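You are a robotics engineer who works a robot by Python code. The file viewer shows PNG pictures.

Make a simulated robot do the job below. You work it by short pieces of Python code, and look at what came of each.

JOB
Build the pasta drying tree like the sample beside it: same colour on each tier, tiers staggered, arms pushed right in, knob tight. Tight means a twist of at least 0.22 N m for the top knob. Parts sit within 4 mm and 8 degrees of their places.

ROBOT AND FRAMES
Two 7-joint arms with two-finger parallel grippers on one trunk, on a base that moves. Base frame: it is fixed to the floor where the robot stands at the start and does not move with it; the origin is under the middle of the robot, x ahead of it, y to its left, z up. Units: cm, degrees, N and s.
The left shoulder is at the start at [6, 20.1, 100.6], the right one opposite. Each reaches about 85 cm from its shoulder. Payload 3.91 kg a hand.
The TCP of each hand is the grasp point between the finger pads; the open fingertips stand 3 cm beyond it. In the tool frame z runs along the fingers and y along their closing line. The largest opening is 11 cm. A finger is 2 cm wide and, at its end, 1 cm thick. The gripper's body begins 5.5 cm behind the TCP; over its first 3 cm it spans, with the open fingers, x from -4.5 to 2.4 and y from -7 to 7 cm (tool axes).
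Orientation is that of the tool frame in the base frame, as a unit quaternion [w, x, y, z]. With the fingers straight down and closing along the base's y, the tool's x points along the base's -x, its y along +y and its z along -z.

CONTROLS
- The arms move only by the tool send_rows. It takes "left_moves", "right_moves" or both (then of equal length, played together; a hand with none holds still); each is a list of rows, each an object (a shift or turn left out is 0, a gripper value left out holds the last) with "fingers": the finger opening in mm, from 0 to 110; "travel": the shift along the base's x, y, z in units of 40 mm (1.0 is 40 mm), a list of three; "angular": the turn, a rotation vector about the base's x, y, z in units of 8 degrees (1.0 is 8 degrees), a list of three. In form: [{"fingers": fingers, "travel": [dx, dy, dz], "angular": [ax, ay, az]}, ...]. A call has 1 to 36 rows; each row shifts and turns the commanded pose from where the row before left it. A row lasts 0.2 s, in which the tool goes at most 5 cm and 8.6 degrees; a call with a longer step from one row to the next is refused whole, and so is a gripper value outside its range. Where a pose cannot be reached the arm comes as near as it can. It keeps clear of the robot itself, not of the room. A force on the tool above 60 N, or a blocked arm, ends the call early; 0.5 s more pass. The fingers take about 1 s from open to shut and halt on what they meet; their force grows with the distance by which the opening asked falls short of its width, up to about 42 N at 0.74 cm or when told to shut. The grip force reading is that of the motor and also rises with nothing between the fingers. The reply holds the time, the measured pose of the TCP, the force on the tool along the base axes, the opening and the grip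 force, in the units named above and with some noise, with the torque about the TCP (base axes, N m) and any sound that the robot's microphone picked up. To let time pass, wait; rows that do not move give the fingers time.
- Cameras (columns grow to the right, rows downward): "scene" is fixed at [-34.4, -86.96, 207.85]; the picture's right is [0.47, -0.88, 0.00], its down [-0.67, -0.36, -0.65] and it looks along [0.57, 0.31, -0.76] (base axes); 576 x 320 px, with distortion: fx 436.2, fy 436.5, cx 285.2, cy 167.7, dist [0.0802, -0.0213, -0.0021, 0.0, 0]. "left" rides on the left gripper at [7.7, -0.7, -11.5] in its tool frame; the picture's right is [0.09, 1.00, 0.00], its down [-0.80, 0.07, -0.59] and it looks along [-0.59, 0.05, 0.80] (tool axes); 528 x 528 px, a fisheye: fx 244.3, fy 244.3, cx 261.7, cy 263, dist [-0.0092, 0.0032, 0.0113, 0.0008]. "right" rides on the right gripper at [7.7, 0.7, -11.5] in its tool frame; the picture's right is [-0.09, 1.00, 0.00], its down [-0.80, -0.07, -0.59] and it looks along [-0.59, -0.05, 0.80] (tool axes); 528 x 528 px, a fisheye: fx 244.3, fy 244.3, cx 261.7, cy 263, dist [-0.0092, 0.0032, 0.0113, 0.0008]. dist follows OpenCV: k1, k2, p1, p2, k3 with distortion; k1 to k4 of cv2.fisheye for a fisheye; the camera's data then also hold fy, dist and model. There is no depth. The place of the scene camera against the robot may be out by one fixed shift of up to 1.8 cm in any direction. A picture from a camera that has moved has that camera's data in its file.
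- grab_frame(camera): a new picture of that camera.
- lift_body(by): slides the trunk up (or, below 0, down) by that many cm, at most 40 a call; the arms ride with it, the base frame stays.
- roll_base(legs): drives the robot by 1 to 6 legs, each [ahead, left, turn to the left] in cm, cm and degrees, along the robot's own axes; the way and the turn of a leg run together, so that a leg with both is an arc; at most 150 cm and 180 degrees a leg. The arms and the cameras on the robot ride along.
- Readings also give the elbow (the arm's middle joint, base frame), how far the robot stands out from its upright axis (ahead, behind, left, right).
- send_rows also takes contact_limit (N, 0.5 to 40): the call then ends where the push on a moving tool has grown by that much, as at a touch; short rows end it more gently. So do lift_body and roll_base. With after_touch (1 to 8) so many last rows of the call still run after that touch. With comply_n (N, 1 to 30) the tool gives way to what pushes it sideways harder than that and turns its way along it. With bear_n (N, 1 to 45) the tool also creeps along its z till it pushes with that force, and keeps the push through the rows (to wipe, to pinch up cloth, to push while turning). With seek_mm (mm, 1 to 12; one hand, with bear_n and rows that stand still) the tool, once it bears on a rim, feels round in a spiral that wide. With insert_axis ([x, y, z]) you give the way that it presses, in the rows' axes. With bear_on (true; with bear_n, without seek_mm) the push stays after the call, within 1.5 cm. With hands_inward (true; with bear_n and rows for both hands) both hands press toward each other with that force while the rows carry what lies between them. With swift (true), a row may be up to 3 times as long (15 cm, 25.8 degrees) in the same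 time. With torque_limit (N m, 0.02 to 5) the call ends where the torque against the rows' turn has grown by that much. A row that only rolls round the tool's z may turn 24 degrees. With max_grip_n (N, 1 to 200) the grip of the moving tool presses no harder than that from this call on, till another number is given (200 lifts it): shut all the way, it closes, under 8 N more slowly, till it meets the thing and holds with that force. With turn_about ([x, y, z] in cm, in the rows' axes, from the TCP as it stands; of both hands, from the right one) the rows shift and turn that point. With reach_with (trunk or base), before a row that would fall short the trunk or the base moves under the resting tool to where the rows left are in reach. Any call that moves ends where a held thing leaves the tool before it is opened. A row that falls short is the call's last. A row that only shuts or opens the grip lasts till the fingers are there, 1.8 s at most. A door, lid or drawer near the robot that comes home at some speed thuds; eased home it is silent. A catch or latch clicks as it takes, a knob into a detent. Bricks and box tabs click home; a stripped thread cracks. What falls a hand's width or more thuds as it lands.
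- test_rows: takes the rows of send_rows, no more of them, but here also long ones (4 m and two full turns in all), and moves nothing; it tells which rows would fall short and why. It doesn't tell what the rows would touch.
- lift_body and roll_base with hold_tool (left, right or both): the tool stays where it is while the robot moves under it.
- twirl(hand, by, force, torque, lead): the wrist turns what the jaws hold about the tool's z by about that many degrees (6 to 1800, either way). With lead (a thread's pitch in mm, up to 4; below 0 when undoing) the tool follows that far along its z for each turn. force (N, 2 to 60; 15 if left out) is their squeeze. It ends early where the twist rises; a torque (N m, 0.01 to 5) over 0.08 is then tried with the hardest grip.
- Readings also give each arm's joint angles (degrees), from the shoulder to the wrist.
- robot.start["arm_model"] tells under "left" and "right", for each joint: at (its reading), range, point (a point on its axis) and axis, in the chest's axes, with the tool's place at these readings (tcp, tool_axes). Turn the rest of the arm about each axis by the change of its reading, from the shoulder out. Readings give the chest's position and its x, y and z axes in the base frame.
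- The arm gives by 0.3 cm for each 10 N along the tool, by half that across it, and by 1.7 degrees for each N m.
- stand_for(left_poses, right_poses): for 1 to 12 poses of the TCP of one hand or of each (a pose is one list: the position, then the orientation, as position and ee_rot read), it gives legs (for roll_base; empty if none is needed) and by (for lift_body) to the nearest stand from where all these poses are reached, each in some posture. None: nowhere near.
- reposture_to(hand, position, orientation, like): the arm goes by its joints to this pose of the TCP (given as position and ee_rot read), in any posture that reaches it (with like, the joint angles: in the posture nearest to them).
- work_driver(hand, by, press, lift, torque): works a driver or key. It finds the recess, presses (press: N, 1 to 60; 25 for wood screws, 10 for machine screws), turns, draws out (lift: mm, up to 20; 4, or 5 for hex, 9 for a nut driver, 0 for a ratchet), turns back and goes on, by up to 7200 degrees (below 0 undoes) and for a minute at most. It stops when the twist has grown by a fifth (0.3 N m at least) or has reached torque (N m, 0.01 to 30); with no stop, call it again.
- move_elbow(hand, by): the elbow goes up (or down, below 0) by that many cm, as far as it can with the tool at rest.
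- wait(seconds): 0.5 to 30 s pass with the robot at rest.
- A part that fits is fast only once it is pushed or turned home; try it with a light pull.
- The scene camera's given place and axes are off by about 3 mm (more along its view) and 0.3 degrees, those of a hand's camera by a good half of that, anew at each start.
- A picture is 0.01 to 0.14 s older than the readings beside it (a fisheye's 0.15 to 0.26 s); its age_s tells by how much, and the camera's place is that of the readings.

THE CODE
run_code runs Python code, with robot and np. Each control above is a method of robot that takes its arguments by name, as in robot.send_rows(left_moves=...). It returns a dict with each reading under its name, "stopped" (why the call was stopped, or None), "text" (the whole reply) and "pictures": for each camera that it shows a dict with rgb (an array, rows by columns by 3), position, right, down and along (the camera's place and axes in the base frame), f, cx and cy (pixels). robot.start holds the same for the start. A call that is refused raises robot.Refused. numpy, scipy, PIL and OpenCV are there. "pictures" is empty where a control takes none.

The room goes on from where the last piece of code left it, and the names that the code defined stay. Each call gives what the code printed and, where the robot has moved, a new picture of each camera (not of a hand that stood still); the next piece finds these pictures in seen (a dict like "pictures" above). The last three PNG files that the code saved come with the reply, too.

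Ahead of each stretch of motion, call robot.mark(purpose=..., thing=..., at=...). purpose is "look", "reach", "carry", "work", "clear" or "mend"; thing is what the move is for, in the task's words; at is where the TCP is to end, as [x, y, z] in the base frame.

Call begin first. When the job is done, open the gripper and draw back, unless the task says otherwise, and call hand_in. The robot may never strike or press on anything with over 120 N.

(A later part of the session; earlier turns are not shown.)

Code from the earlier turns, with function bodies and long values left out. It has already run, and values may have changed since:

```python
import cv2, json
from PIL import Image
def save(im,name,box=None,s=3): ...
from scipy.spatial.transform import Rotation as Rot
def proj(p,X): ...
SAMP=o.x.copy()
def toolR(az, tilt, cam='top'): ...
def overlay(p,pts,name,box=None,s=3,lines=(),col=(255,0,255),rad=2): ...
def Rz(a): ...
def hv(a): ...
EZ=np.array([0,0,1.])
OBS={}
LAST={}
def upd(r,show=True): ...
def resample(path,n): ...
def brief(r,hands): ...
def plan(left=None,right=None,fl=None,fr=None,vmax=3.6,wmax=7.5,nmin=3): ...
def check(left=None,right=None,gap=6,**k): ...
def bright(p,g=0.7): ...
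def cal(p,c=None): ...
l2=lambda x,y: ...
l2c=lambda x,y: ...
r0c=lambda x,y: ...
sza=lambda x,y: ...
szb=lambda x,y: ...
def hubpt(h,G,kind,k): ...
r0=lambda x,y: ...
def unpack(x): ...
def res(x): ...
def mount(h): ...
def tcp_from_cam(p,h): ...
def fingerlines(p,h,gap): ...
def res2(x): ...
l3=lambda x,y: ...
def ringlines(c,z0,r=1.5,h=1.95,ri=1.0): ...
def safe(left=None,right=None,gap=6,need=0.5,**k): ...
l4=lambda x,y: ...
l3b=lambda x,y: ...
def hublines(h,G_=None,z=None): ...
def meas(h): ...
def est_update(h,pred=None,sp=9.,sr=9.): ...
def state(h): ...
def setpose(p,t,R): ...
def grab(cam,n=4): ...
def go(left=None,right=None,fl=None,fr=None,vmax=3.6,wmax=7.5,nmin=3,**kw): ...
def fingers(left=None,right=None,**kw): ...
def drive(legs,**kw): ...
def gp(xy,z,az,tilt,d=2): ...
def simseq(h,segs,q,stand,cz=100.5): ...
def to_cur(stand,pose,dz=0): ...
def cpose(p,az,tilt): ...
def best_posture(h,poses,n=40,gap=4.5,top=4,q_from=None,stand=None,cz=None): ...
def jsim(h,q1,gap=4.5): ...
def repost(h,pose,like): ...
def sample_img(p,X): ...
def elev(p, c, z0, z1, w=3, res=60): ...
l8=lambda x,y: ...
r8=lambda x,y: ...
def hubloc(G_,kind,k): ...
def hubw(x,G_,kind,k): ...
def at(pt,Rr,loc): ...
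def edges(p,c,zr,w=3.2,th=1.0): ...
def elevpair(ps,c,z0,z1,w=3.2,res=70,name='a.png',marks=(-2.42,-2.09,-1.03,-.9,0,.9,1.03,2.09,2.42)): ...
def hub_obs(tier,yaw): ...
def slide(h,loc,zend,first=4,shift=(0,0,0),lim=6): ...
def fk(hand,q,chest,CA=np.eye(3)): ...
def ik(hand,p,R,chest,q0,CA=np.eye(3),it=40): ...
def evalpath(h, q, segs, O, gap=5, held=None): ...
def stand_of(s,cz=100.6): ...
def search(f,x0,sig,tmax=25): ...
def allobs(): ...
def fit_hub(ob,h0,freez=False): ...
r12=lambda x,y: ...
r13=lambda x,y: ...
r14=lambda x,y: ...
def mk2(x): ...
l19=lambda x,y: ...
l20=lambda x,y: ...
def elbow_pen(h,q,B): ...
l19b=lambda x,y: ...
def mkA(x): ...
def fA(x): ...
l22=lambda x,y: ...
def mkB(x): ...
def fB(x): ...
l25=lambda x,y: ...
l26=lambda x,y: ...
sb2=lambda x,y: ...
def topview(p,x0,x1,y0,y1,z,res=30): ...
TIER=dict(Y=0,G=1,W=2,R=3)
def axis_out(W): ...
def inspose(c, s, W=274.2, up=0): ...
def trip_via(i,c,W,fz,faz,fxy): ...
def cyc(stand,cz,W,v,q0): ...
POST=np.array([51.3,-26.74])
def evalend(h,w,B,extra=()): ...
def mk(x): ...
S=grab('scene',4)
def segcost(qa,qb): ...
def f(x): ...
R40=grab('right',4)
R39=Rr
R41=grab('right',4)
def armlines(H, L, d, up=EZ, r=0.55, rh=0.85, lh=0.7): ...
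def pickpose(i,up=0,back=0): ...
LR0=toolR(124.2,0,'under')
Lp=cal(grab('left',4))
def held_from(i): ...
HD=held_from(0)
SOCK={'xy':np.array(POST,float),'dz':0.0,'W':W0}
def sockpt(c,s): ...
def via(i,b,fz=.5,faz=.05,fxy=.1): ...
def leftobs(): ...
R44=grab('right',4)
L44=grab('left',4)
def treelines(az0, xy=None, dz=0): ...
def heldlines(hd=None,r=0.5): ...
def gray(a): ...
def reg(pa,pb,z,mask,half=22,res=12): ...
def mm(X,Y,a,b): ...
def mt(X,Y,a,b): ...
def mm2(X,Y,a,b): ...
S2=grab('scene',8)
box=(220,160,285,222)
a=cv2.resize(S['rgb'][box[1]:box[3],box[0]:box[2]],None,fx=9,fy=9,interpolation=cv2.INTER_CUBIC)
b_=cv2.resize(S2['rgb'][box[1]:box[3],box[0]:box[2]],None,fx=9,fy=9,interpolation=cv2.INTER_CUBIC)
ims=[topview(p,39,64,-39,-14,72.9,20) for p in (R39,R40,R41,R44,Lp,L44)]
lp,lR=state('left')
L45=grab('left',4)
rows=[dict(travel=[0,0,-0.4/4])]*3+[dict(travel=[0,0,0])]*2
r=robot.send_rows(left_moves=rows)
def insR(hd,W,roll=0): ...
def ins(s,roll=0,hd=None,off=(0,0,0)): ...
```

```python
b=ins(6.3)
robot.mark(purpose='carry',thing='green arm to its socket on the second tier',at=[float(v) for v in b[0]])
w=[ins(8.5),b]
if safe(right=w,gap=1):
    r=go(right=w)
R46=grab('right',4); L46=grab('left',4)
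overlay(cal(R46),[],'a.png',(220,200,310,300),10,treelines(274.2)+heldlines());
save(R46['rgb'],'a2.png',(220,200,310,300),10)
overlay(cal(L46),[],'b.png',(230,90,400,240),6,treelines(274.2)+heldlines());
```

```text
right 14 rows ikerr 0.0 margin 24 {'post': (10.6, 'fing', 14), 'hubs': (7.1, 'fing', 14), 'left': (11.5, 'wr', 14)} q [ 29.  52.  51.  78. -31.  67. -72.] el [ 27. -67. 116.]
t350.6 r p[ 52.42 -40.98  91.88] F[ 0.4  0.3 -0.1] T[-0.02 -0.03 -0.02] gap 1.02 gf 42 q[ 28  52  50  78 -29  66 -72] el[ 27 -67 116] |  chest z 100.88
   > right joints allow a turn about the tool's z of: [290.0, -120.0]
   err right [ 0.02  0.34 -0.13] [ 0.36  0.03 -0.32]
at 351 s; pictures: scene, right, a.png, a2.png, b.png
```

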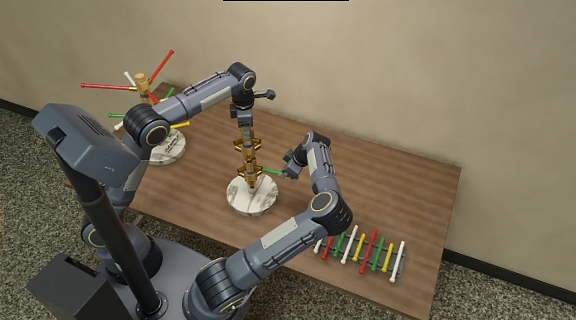

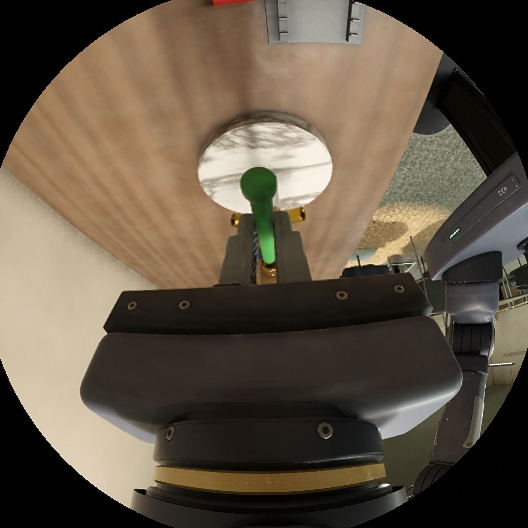

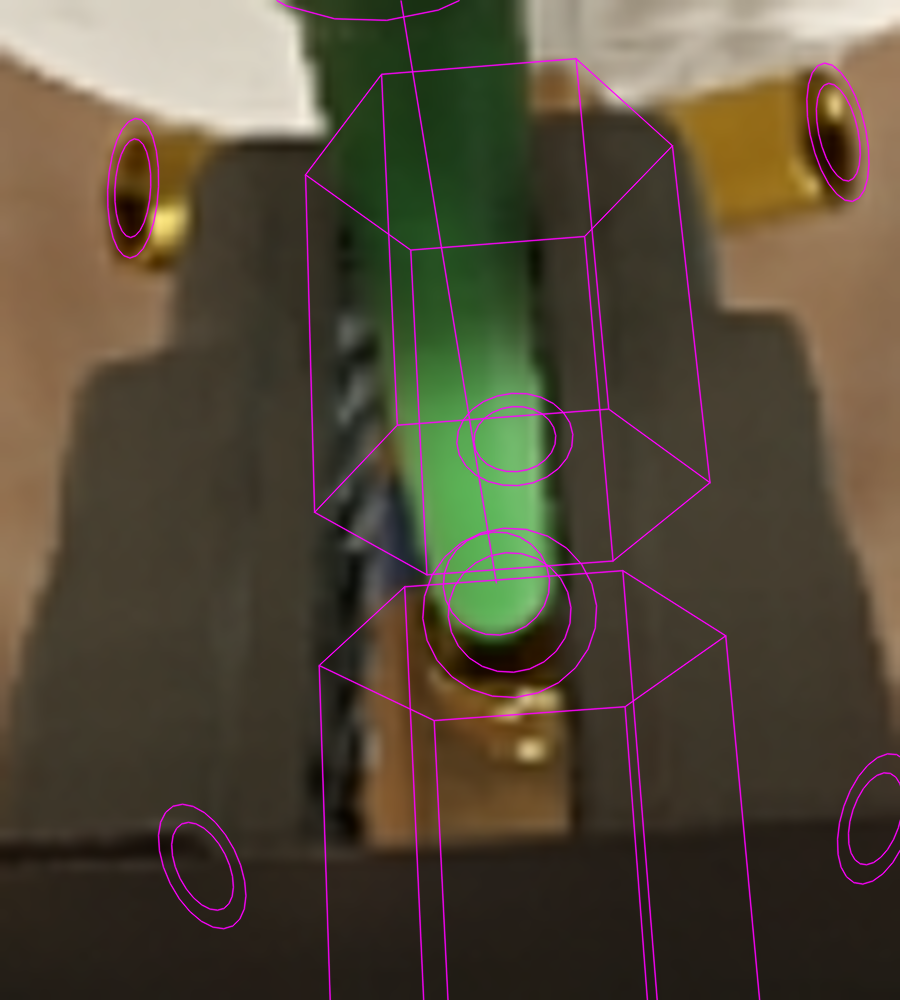

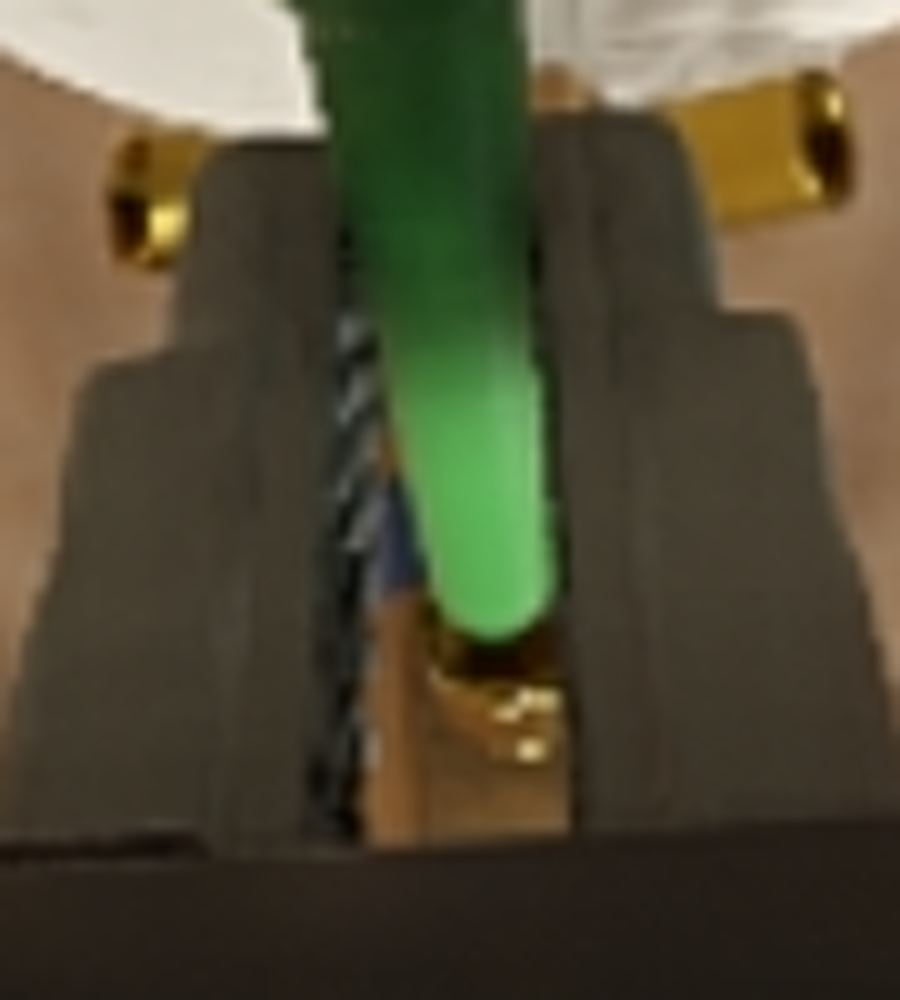

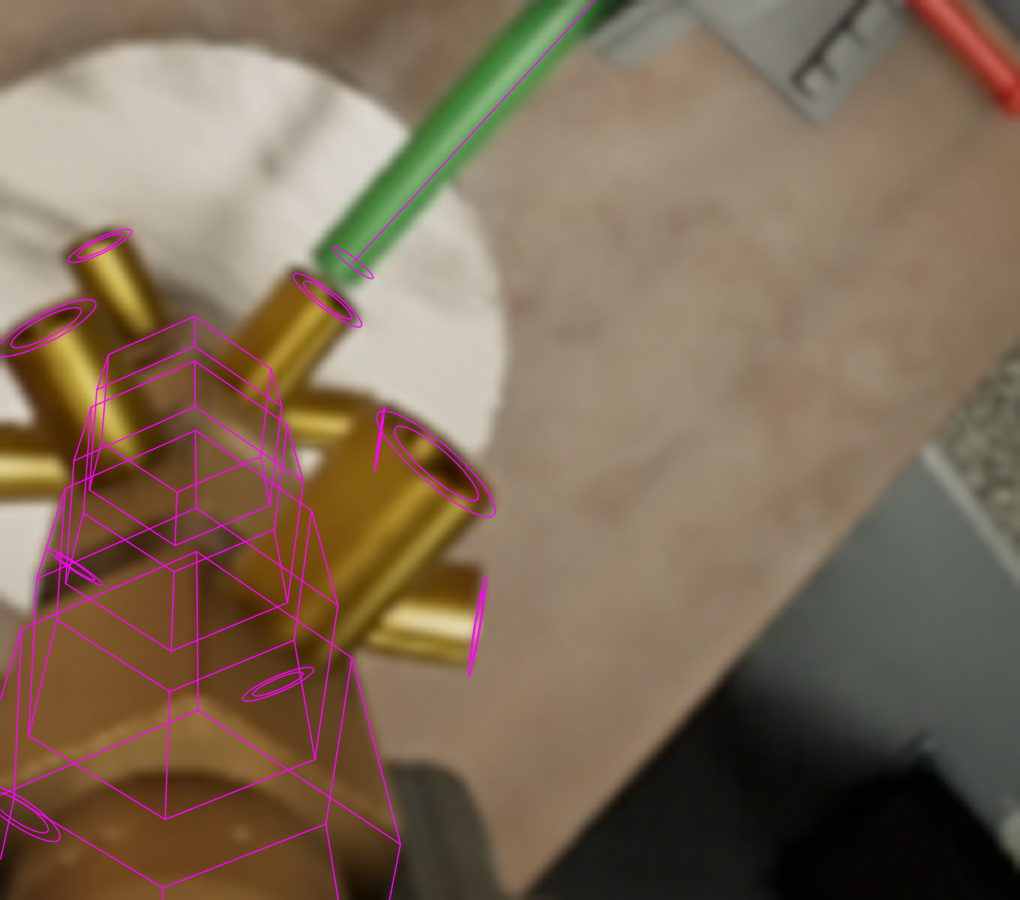

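```python
def where(hd=None,h='right'):
    hd=hd or HD; p,R=state(h); t=p+R@hd['tip']; a=axis_out(SOCK['W']); v=t-sockpt(hd['c'],0); s=v@a; e=np.cross(EZ,hv(SOCK['W'])); u=np.cross(a,e)
    F=np.array(LAST.get(h+'_mean force',LAST[h+'_wrist_force'])); F0=np.array(LAST[h+'_wrist_force']); T=np.array(LAST[h+'_ft_torque'])
    print('   tip s %.2f lat %.2f up %.2f | F ax/lat/up %s mean %s T %s'%(s,v@e,v@u,np.round([F0@a,F0@e,F0@u],1),np.round([F@a,F@e,F@u],1),np.round([T@a,T@e,T@u],2))); return s
where()
robot.mark(purpose='work',thing='green arm (push into its socket)',at=[float(v) for v in ins(2.4)[0]])
o=(-0.05,0,0)
r=go(right=[ins(5.5,off=o),ins(2.0,off=o)],vmax=0.6,contact_limit=8); where()
print(r['left_wrist_force'])
```

```text
tip s 5.94 lat 0.08 up -0.02 | F ax/lat/up [-0.3  0.4 -0.1] mean [ 0.4  0.1 -0.3] T [ 0.02 -0.02 -0.02]
t351.9 r p[ 52.23 -40.66  91.87] F[-0.9 -2.3  0.6] T[-0.04 -0.01 -0.07] gap 1.02 gf 42 q[ 27  51  49  79 -30  66 -72] el[ 27 -67 116] |  chest z 100.88
   > right joints allow a turn about the tool's z of: [290.0, -120.0]
   > stopped in row 4 (right hand): the force on the tool changed by as much as was asked; the commanded pose now lies on the row's line, as far along as the tool got
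   at right [ 52.26 -40.79  91.87] short [-0.25  3.67 -0.65]
   tip s 5.74 lat -0.03 up -0.06 | F ax/lat/up [ 2.3 -1.1  0.2] mean [ 0.4  0.1 -0.3] T [-0.01 -0.04 -0.07]
[2.9, -1.8, -1.0]
at 352 s; pictures: scene
```

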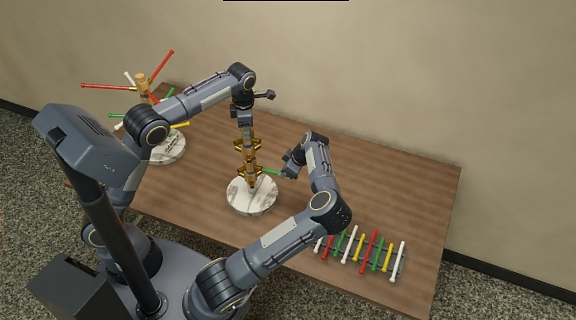

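```python
R47=grab('right',6); L47=grab('left',6)
a=overlay(cal(R47),[],None,(245,235,295,285),14,treelines(274.2)[:]+heldlines());
a2=cv2.resize(bright(R47)['rgb'] if False else (255*(R47['rgb'][235:285,245:295]/255.)**0.6).astype(np.uint8),None,fx=14,fy=14,interpolation=cv2.INTER_CUBIC)
Image.fromarray(np.hstack([a,a2])).save('a.png')
a=overlay(cal(L47),[],None,(260,110,310,160),14,treelines(274.2)+heldlines());
a2=cv2.resize(L47['rgb'][110:160,260:310],None,fx=14,fy=14,interpolation=cv2.INTER_CUBIC)
Image.fromarray(np.hstack([a,a2])).save('b.png')
```

```text
at 352 s; pictures: a.png, b.png
```

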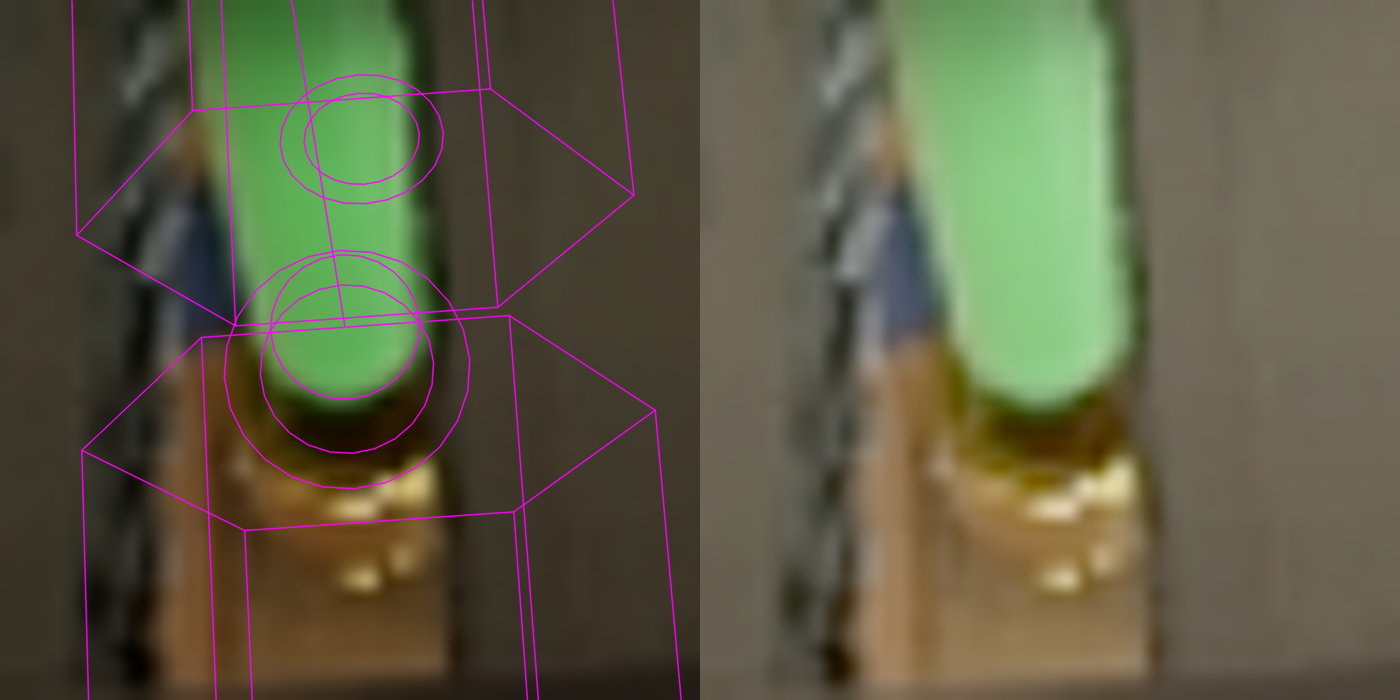

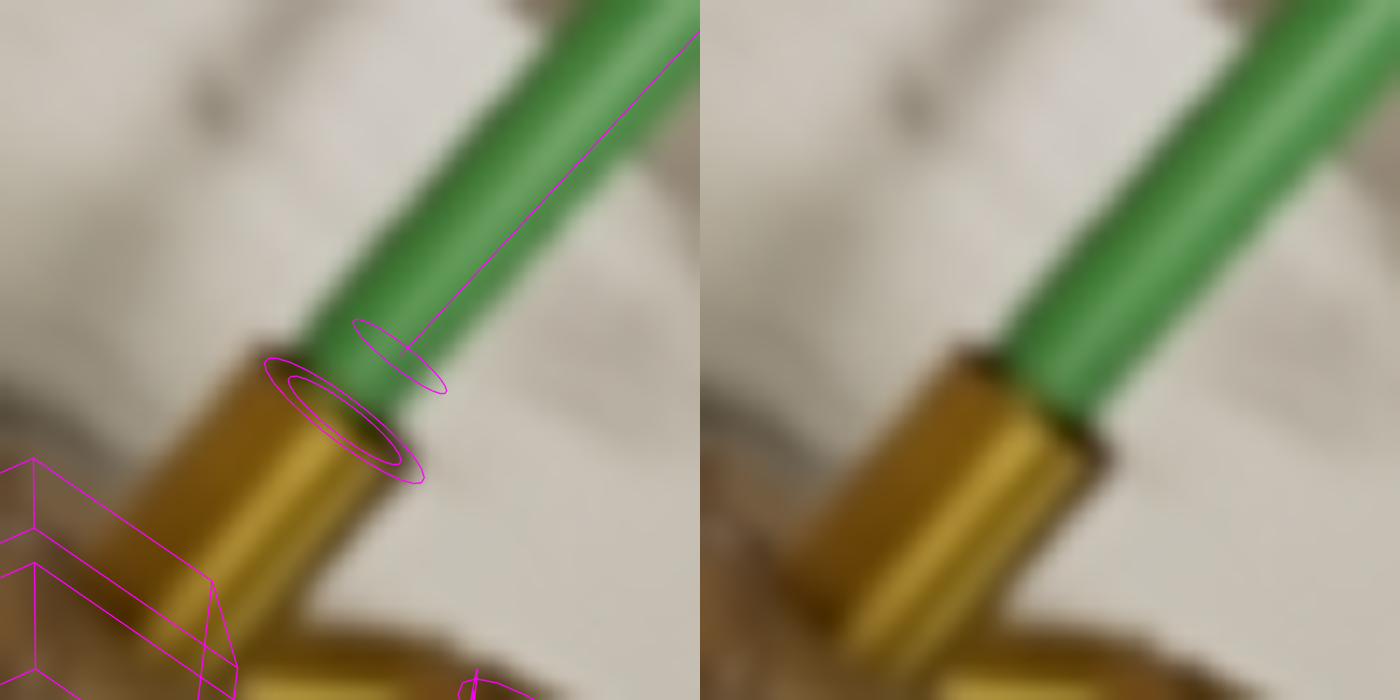

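```python
upT=np.cross(HD['d'],[0,1,0]); upT*= -np.sign(upT[2]); print(upT,state('right')[1]@upT)
HD['tip']=HD['tip']+0.55*HD['d']-0.16*upT
where()
r=go(right=[ins(5.3,off=o),ins(5.25,off=(-0.05,0,0.03)),ins(2.0,off=o)],vmax=0.5,contact_limit=8); where()
print(r['left_wrist_force'])
```

```text
[-0.64  0.   -0.77] [-0.02  0.18  0.98]
   tip s 5.19 lat -0.02 up -0.22 | F ax/lat/up [ 2.3 -1.1  0.2] mean [ 0.4  0.1 -0.3] T [-0.01 -0.04 -0.07]
t354.3 r p[ 52.24 -38.29  91.83] F[ 0.2 -2.2  0. ] T[-0.08  0.01  0.02] gap 1.02 gf 42 q[ 24  53  49  78 -29  65 -70] el[ 28 -65 116] |  chest z 100.88
   > right joints allow a turn about the tool's z of: [290.0, -120.0]
   > stopped in row 9 (right hand): the force on the tool changed by as much as was asked; the commanded pose now lies on the row's line, as far along as the tool got
   at right [ 52.17 -38.24  91.77] short [-0.12  0.6  -0.29]
   tip s 2.64 lat -0.09 up 0.21 | F ax/lat/up [ 2.2  0.  -0.4] mean [ 0.4  0.1 -0.3] T [-0.01 -0.08  0.02]
[0.3, -3.0, -0.6]
at 354 s; pictures: scene, right
```

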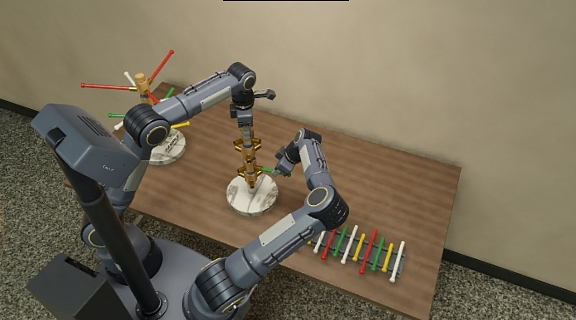

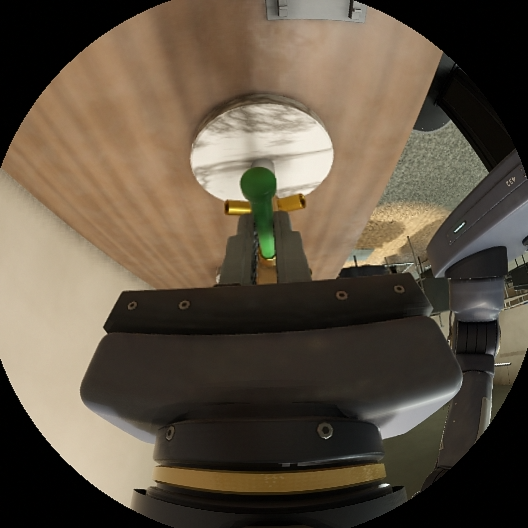

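```python
def push(dist,step=0.15,still=2,h='right',**kw):
    a=-axis_out(SOCK['W']); n=max(1,int(round(abs(dist)/step)))
    rows=[dict(travel=[float(v) for v in a*dist/n/4])]*n+[dict(travel=[0,0,0])]*still
    r=robot.send_rows(**{h+'_moves':rows},**kw); upd(r,False); brief(r,[h]); est_update(h); where(h=h); return r
r=push(0.6,contact_limit=30,still=3); print(r['left_wrist_force'],r['left_ft_torque'],r.get('left_mean force'))
```

```text
t355.9 r p[ 52.23 -38.26  91.8 ] F[  0.7 -16.7   8.2] T[-0.02  0.08  0.11] gap 1.02 gf 42 q[ 24  53  49  78 -30  65 -70] el[ 28 -65 116] |  chest z 100.75
   > left_mean force: [0.05, 0.52, -0.34]
   > right_mean force: [0.3, -15.97, 7.32]
   > right joints allow a turn about the tool's z of: [290.0, -120.0]
   tip s 2.56 lat -0.02 up 0.18 | F ax/lat/up [17.9 -0.5  5.2] mean [17.  -0.9  4.4] T [-0.06 -0.01  0.12]
[0.0, -0.1, -0.6] [-0.01, 0.16, 0.01] [0.05, 0.52, -0.34]
at 356 s; pictures: scene
```

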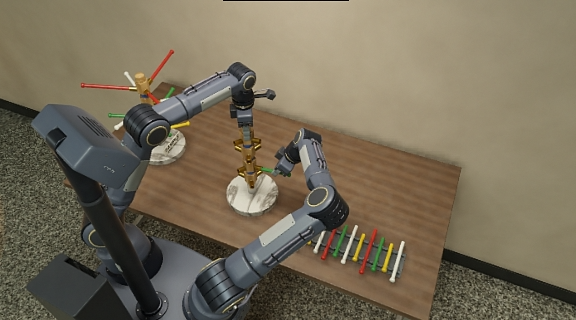

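```python
LH={'Y':11.1,'G':13.55,'W':16.1,'R':18.6}
L48=grab('left',6); S3=grab('scene',8)
def ticks(c,W,ctr=None,ss=range(13,19),z0=None):
    ctr=POST if ctr is None else ctr; o=np.r_[ctr,80.6+7*TIER[c]]; e=np.cross(EZ,hv(W)); a=axis_out(W)
    return [np.array([o+a*5,o+a*max(ss)])]+[np.array([o+a*s-e*1.3,o+a*s+e*1.3]) for s in ss]
overlay(cal(L48),[],'b.png',(270,20,390,150),7,ticks('G',274.2));
overlay(cal(S3),[],'a.png',(235,145,310,195),12,ticks('G',274.2));
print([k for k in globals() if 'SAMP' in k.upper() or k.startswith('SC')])
```

```text
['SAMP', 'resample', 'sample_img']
at 356 s; pictures: b.png, a.png
```

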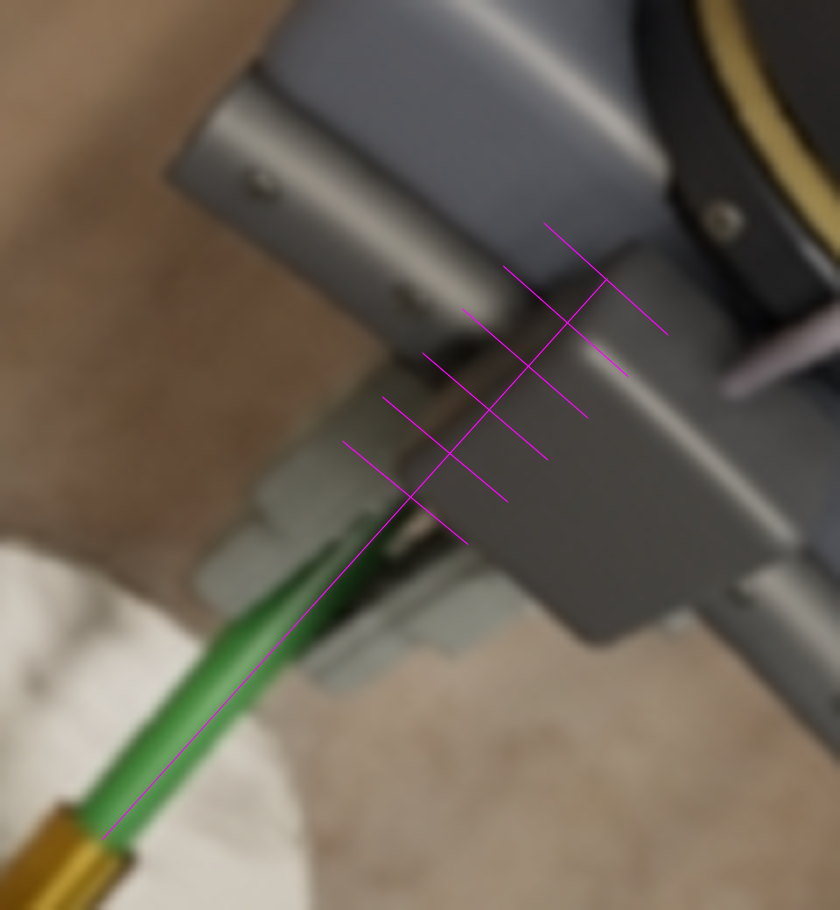

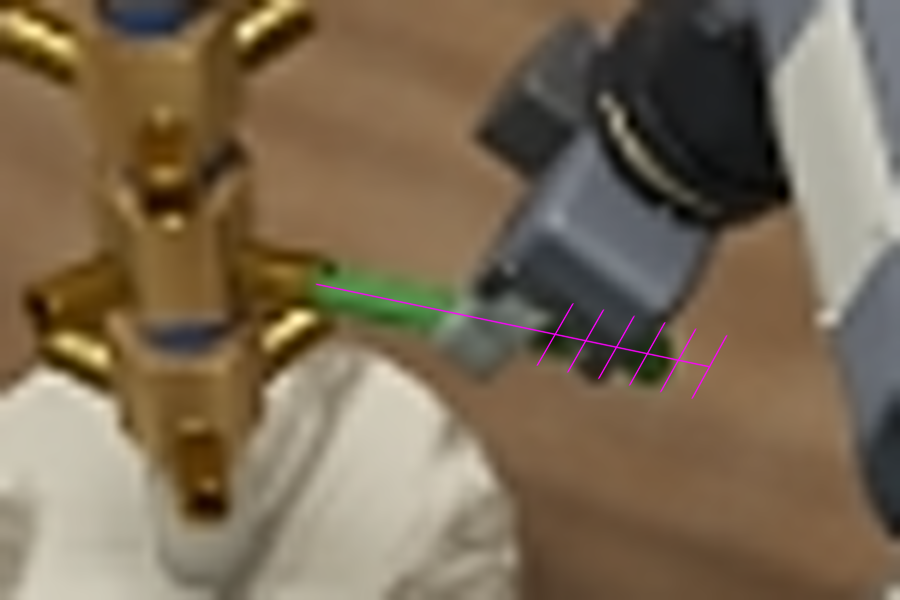

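```python
def push(dist,step=0.15,still=2,h='right',up=0,lat=0,**kw):
    a=-axis_out(SOCK['W']); e=np.cross(EZ,hv(SOCK['W'])); u=np.cross(-a,e); n=max(1,int(round(abs(dist)/step)))
    rows=[dict(travel=[float(v) for v in (a*dist+u*up+e*lat)/n/4])]*n+[dict(travel=[0,0,0])]*still
    r=robot.send_rows(**{h+'_moves':rows},**kw); upd(r,False); brief(r,[h]); est_update(h); where(h=h); return r
r=push(0.5,up=0.08,contact_limit=18,still=3); print(r['left_wrist_force'],r['left_ft_torque'],r.get('left_mean force'))
```

```text
t357.3 r p[ 52.16 -38.22  91.73] F[  1.3 -26.4   8.6] T[-0.2   0.03  0.06] gap 1.02 gf 42 q[ 24  52  48  79 -30  64 -69] el[ 28 -65 117] |  chest z 100.78
   > left_mean force: [-0.14, 2.23, -0.14]
   > right_mean force: [0.97, -25.33, 8.38]
   > right joints allow a turn about the tool's z of: [290.0, -120.0]
   tip s 2.60 lat -0.07 up 0.09 | F ax/lat/up [27.5 -0.6  3.9] mean [26.4 -0.9  3.9] T [-0.03 -0.2   0.07]
[-0.4, 2.5, 0.2] [0.02, 0.06, 0.05] [-0.14, 2.23, -0.14]
at 357 s; pictures: scene
```

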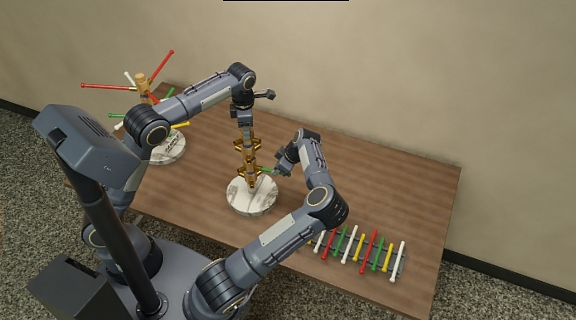

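```python
print(SAMP)
pics={k:v for k,v in globals().items() if isinstance(v,dict) and 'rgb' in v and 'position' in v}
for k,p in pics.items():
    try:
        c=np.r_[55.45,20.55,92]; u=proj(p,c[None])[0]; v=c-np.array(p['position']); ang=np.degrees(np.arccos(v@np.array(p['along'])/np.linalg.norm(v)))
        if ang<68: print(k,p.get('cam'),np.round(u),round(np.linalg.norm(v)),np.round(p['position']))
    except Exception as e: pass
P0=robot.start['pictures']['scene']; save(P0['rgb'],'a.png',(70,40,205,175),8)
```

```text
[ 55.45  20.55 184.82   9.47  80.87   7.06  13.28  15.71  18.29  20.7    4.9    1.38   0.64  -1.41]
S0 scene [152. 109.] 182 [-34. -87. 208.]
L0 left [207. 320.] 39 [ 26.  26. 116.]
R0 right [536. 327.] 91 [ 10. -56. 112.]
Ss None [150. 109.] 180 [-33. -86. 206.]
S1 None [150. 109.] 180 [-33. -86. 206.]
S2 scene [152. 109.] 182 [-34. -87. 208.]
L1 left [139. 335.] 48 [ 32.  54. 116.]
R1 right [498. 351.] 84 [-19. -13. 112.]
R2 right [ 13. 357.] 38 [19. 19. 84.]
S3 scene [152. 109.] 182 [-34. -87. 208.]
R3 right [  3. 404.] 39 [19. 22. 79.]
L6 left [173.  98.] 45 [ 36.  54. 117.]
R6 right [242. 206.] 54 [  6.   6. 110.]
L7 left [436. 125.] 49 [ 20.  -4. 117.]
R7 right [328. 234.] 92 [ 15. -60. 110.]
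R8 right [446. 193.] 72 [ 41. -47. 112.]
R9 right [446. 193.] 72 [ 41. -47. 112.]
R10 right [362. 199.] 64 [ 42. -39. 112.]
L10 left [257. 351.] 45 [16.  2. 80.]
R11 right [373. 288.] 61 [ 42. -39.  90.]
L11 left [256. 385.] 44 [19.  3. 75.]
L12 left [256. 385.] 44 [19.  3. 75.]
R12 right [433. 267.] 75 [ 60. -55.  92.]
R13 right [474. 312.] 63 [ 71. -39.  80.]
R14 right [484. 329.] 62 [ 73. -36.  77.]
R15 right [147. 196.] 64 [ 60. -40. 114.]
S4 scene [152. 109.] 182 [-34. -87. 208.]
R16 right [146. 276.] 60 [ 59. -40.  94.]
R17 right [409. 203.] 76 [ 45. -52. 112.]
R18 right [409. 203.] 76 [ 45. -52. 112.]
R21 right [409. 203.] 76 [ 45. -52. 112.]
L21 left [504. 182.] 58 [ 37. -28. 117.]
R24 right [463. 195.] 79 [ 56. -56. 112.]
L24 left [445. 237.] 61 [ 39. -32. 117.]
L25 left [504. 377.] 38 [83. -3. 83.]
L26 left [518. 415.] 37 [84.  0. 79.]
R27 right [369. 207.] 74 [ 34. -47. 112.]
R28 right [369. 207.] 74 [ 34. -47. 112.]
L29 left [270. 505.] 34 [21. 21. 90.]
L30 left [272. 549.] 34 [22. 21. 85.]
R31 right [369. 207.] 74 [ 34. -47. 112.]
L31 left [118. 329.] 61 [ 56. -32. 122.]
R32 right [369. 207.] 74 [ 34. -47. 112.]
R33 right [369. 207.] 74 [ 34. -47. 112.]
R34 right [369. 207.] 74 [ 34. -47. 112.]
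R35 right [369. 207.] 74 [ 34. -47. 112.]
Sc scene [150. 109.] 182 [-35. -88. 208.]
L36 left [118. 332.] 61 [ 56. -33. 121.]
S scene [152. 109.] 182 [-34. -87. 208.]
Ll left [118. 332.] 61 [ 56. -33. 121.]
Lp left [114. 343.] 60 [ 56. -33. 118.]
R44 right [520. 296.] 74 [ 31. -50.  91.]
L44 left [138. 355.] 60 [ 55. -33. 118.]
L45 left [116. 343.] 59 [ 56. -33. 118.]
R46 right [253. 343.] 74 [ 53. -53.  98.]
L46 left [113. 342.] 59 [ 56. -33. 118.]
R47 right [252. 345.] 74 [ 52. -53.  98.]
L47 left [113. 342.] 59 [ 56. -33. 118.]
L48 left [113. 342.] 59 [ 56. -33. 118.]
at 357 s; pictures: a.png
```

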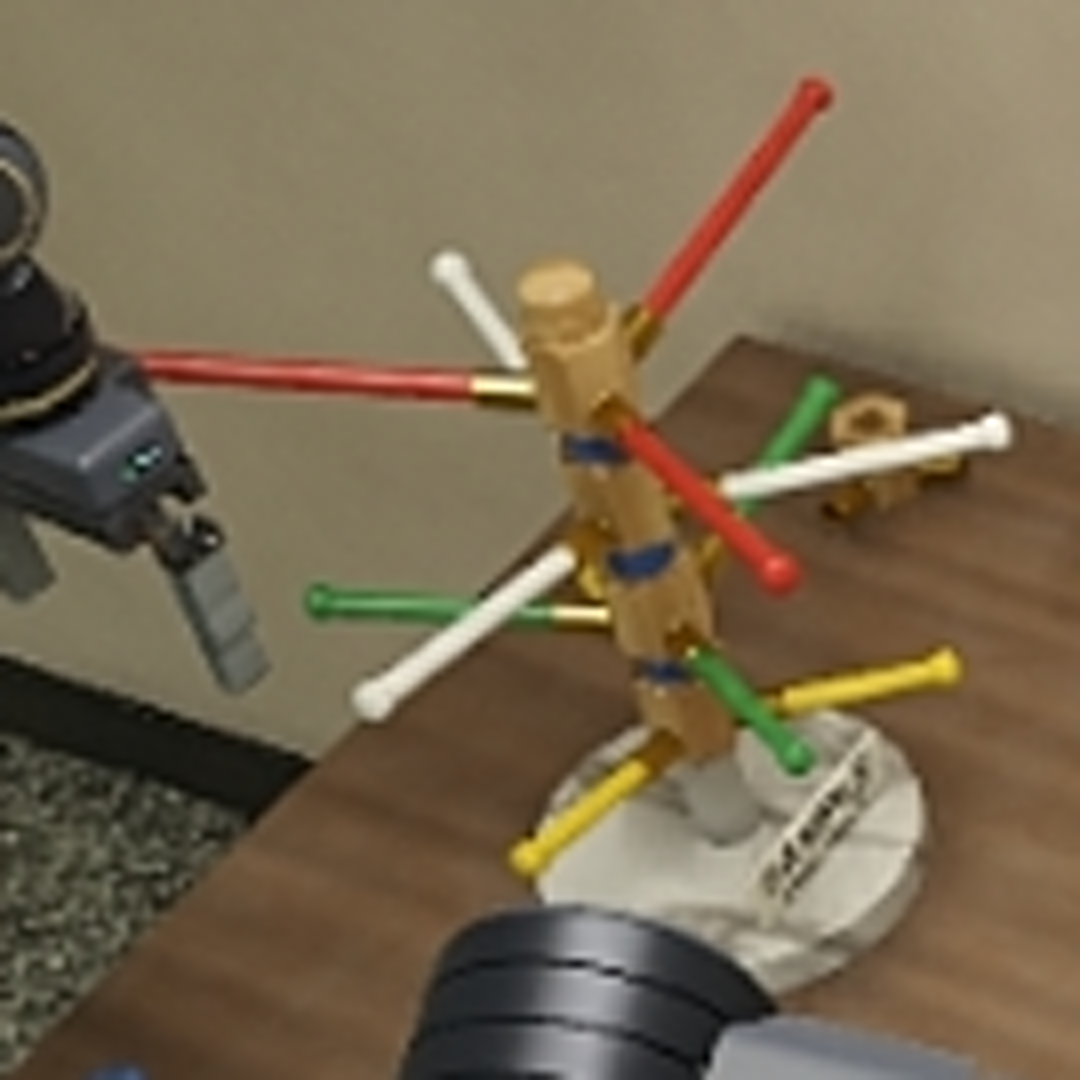

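```python
def samp_heads(ds=0):
    x,y,az,pit,z0,dz=SAMP[:6]; out=[]
    for t in range(4):
        for k in range(3):
            W=az+60*(t%2)+120*k; a=hv(W)*np.cos(np.radians(pit))+EZ*np.sin(np.radians(pit)); o=np.r_[x,y,z0+dz*t]
            out.append((o,a,SAMP[6+t]+ds))
    return out
def sphl(p,c,r):
    v=c-np.array(p['position']); v/=np.linalg.norm(v); e1=np.cross(v,EZ); e1/=np.linalg.norm(e1); e2=np.cross(v,e1); a=np.linspace(0,2*np.pi,25)
    return c+r*(np.cos(a)[:,None]*e1+np.sin(a)[:,None]*e2)
ims=[]
for k in ['R6','R10','R15','L7','L6','R11']:
    p=cal(pics[k]); H=[o+a*s for o,a,s in samp_heads()]; u=proj(p,np.array(H)); c=((u.min(0)+u.max(0))/2).astype(int); c=np.clip(c,110,418)
    ims.append(overlay(p,[],None,(c[0]-110,c[1]-110,c[0]+110,c[1]+110),4,[sphl(p,h,0.85) for h in H]+[sphl(p,o+a*5.1,0.3) for o,a,s in samp_heads()],col=(0,0,255)))
Image.fromarray(np.hstack(ims[:2])).save('a.png');Image.fromarray(np.hstack(ims[2:4])).save('b.png');Image.fromarray(np.hstack(ims[4:])).save('c.png')
```

```text
at 357 s; pictures: a.png, b.png, c.png
```

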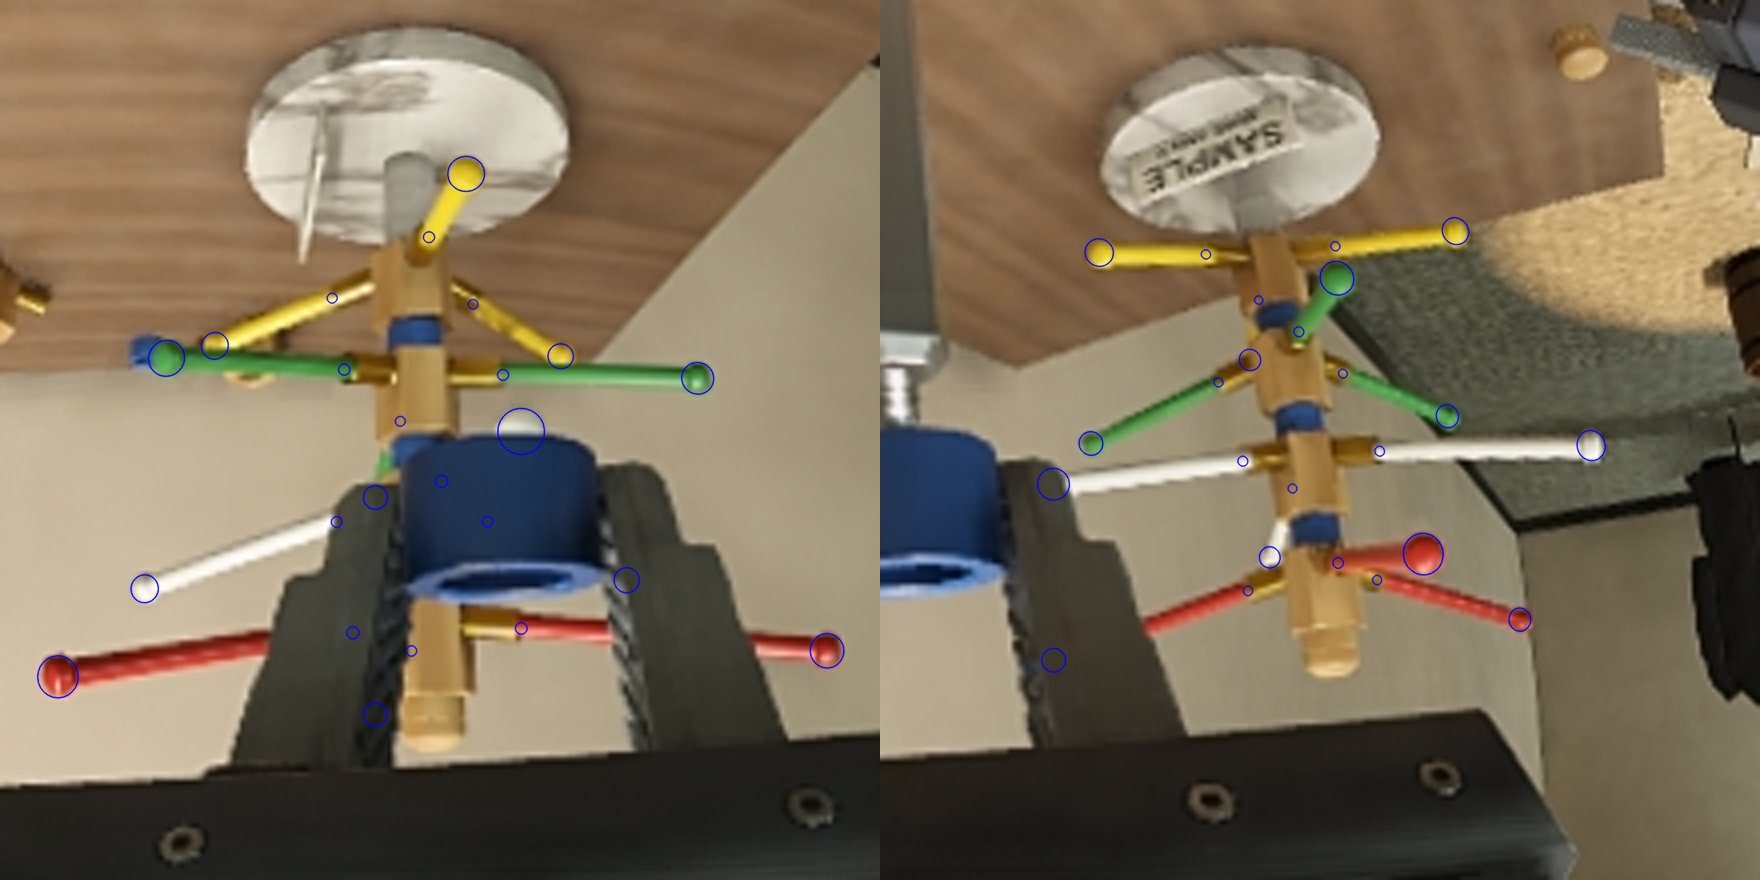

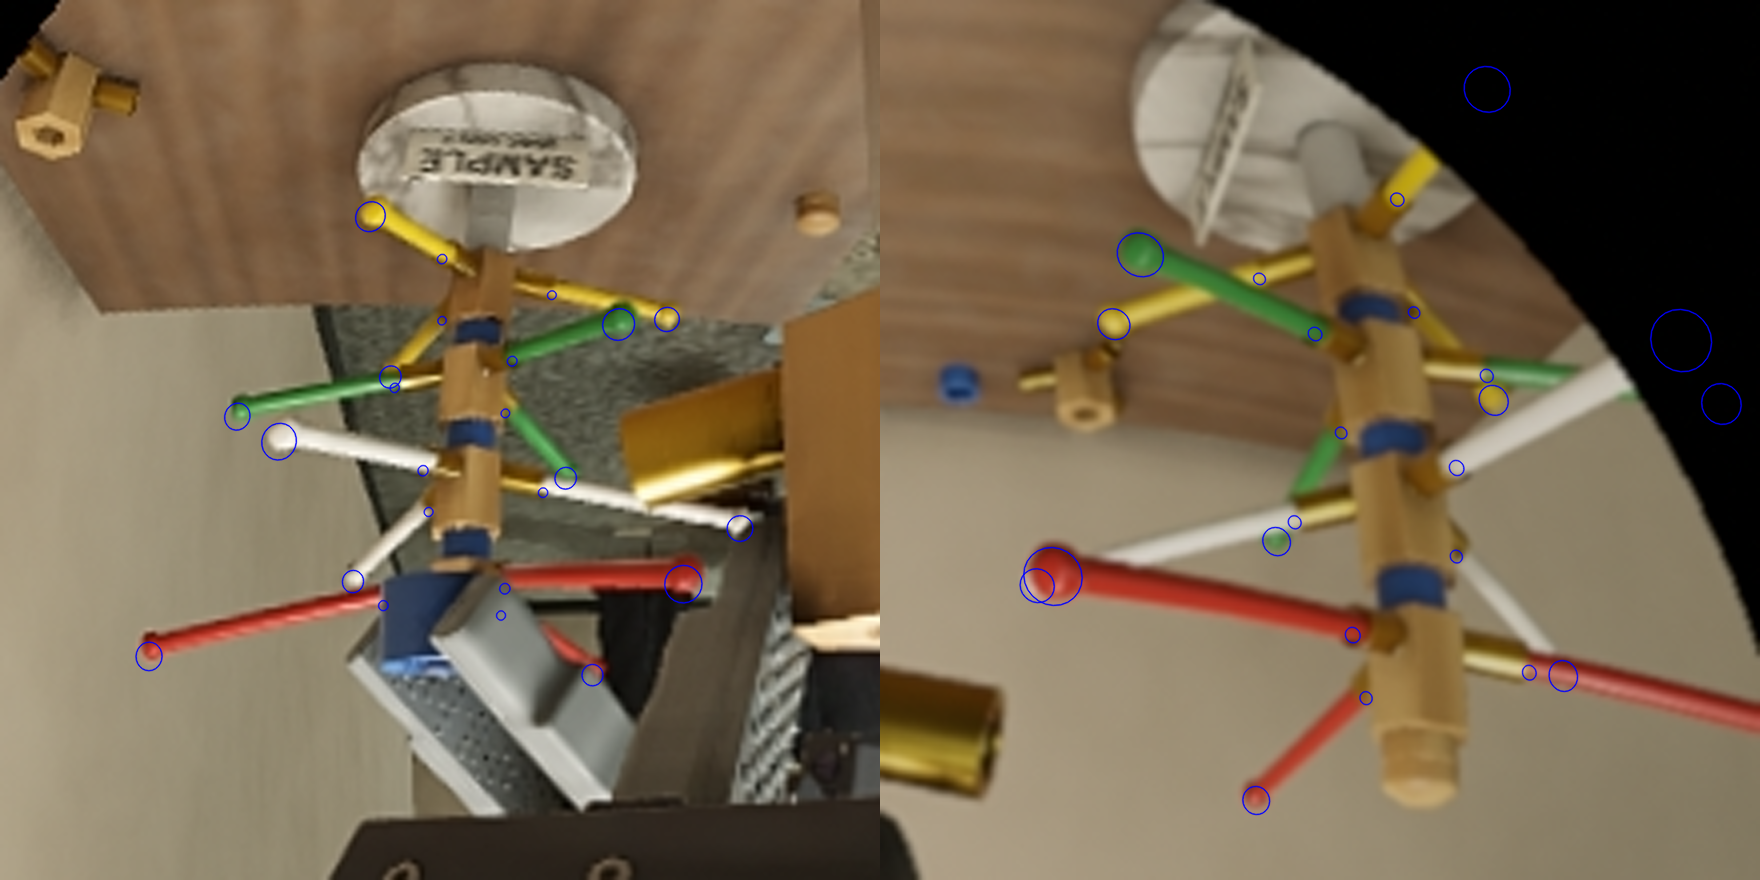

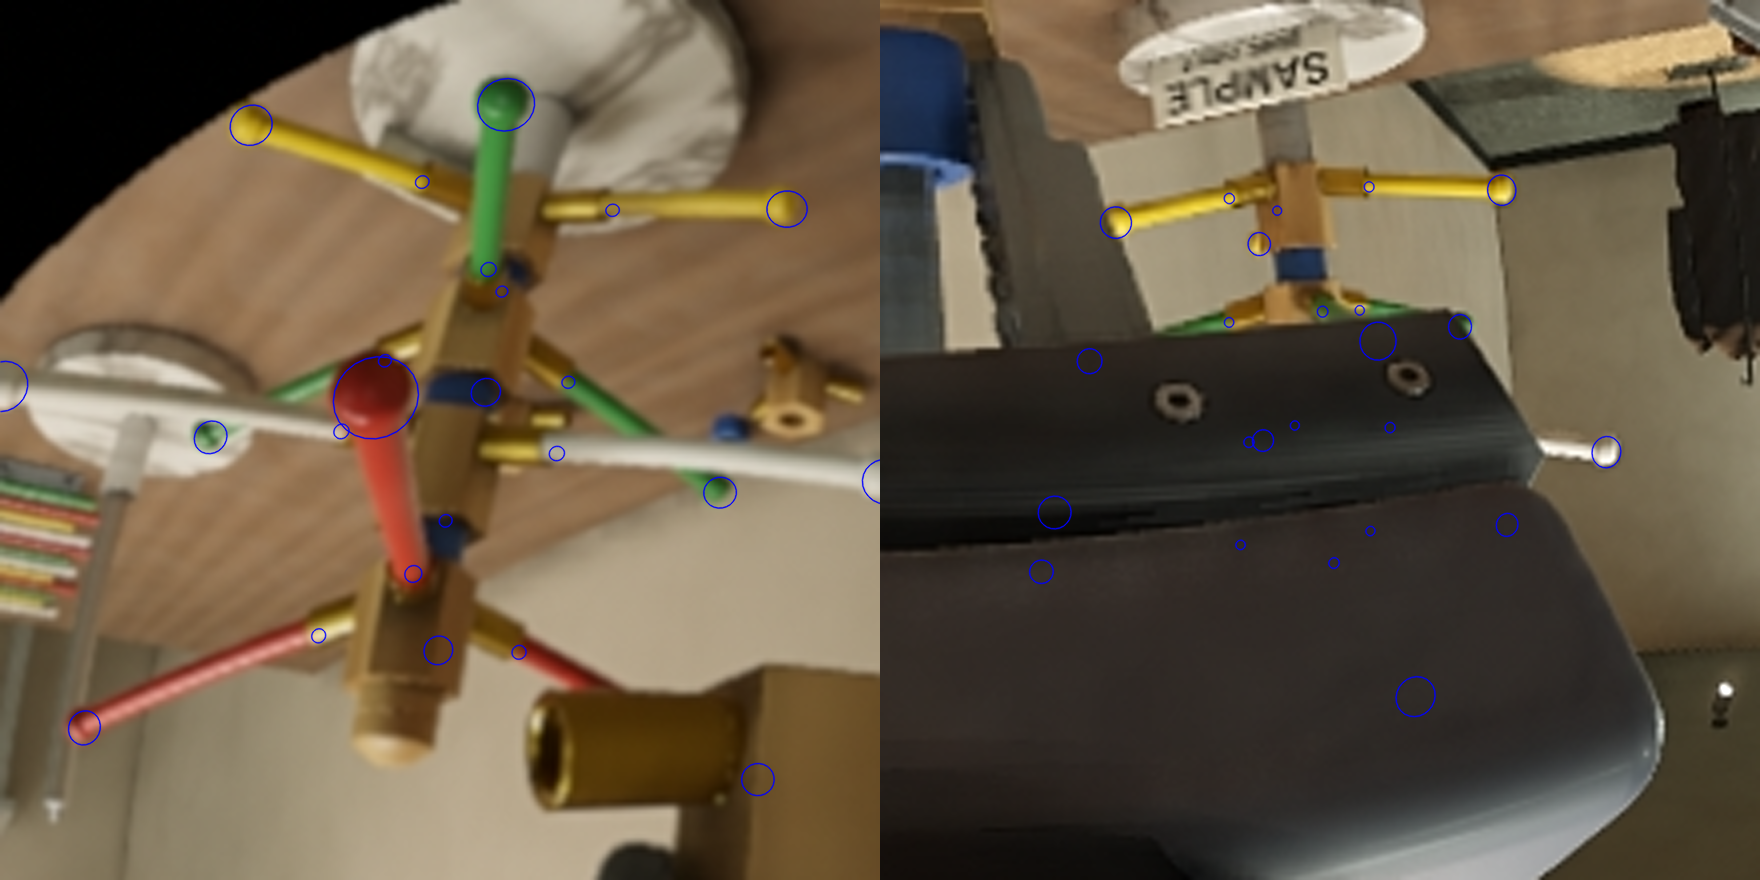

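```python
def strip(p,o,a,s0=0,s1=19,res=50,half=2):
    v=o+a*10-np.array(p['position']); e=np.cross(a,v); e/=np.linalg.norm(e)
    X=o+np.arange(s0,s1,1/res)[None,:,None]*a+np.arange(-half,half,1/res)[:,None,None]*e
    im=sample_img(cal(p),X).copy()
    for s in range(s0,s1): im[:14,int((s-s0)*res):int((s-s0)*res)+2]=(255,0,255) if s%5 else (0,0,255)
    print('view angle to axis',round(np.degrees(np.arccos(abs(a@v)/np.linalg.norm(v)))))
    return im
S3=grab('scene',16)
H=samp_heads(); oo=sockpt('G',0)
Image.fromarray(np.vstack([strip(S3,oo,axis_out(274.2)),strip(S3,*H[5][:2]),strip(dict(P0,cam='scene'),*H[5][:2]),strip(pics['R6'],*H[5][:2]),strip(pics['R6'],*H[3][:2])])).save('a.png')
```

```text
view angle to axis 66
view angle to axis 82
view angle to axis 82
view angle to axis 80
view angle to axis 57
at 357 s; pictures: a.png
```

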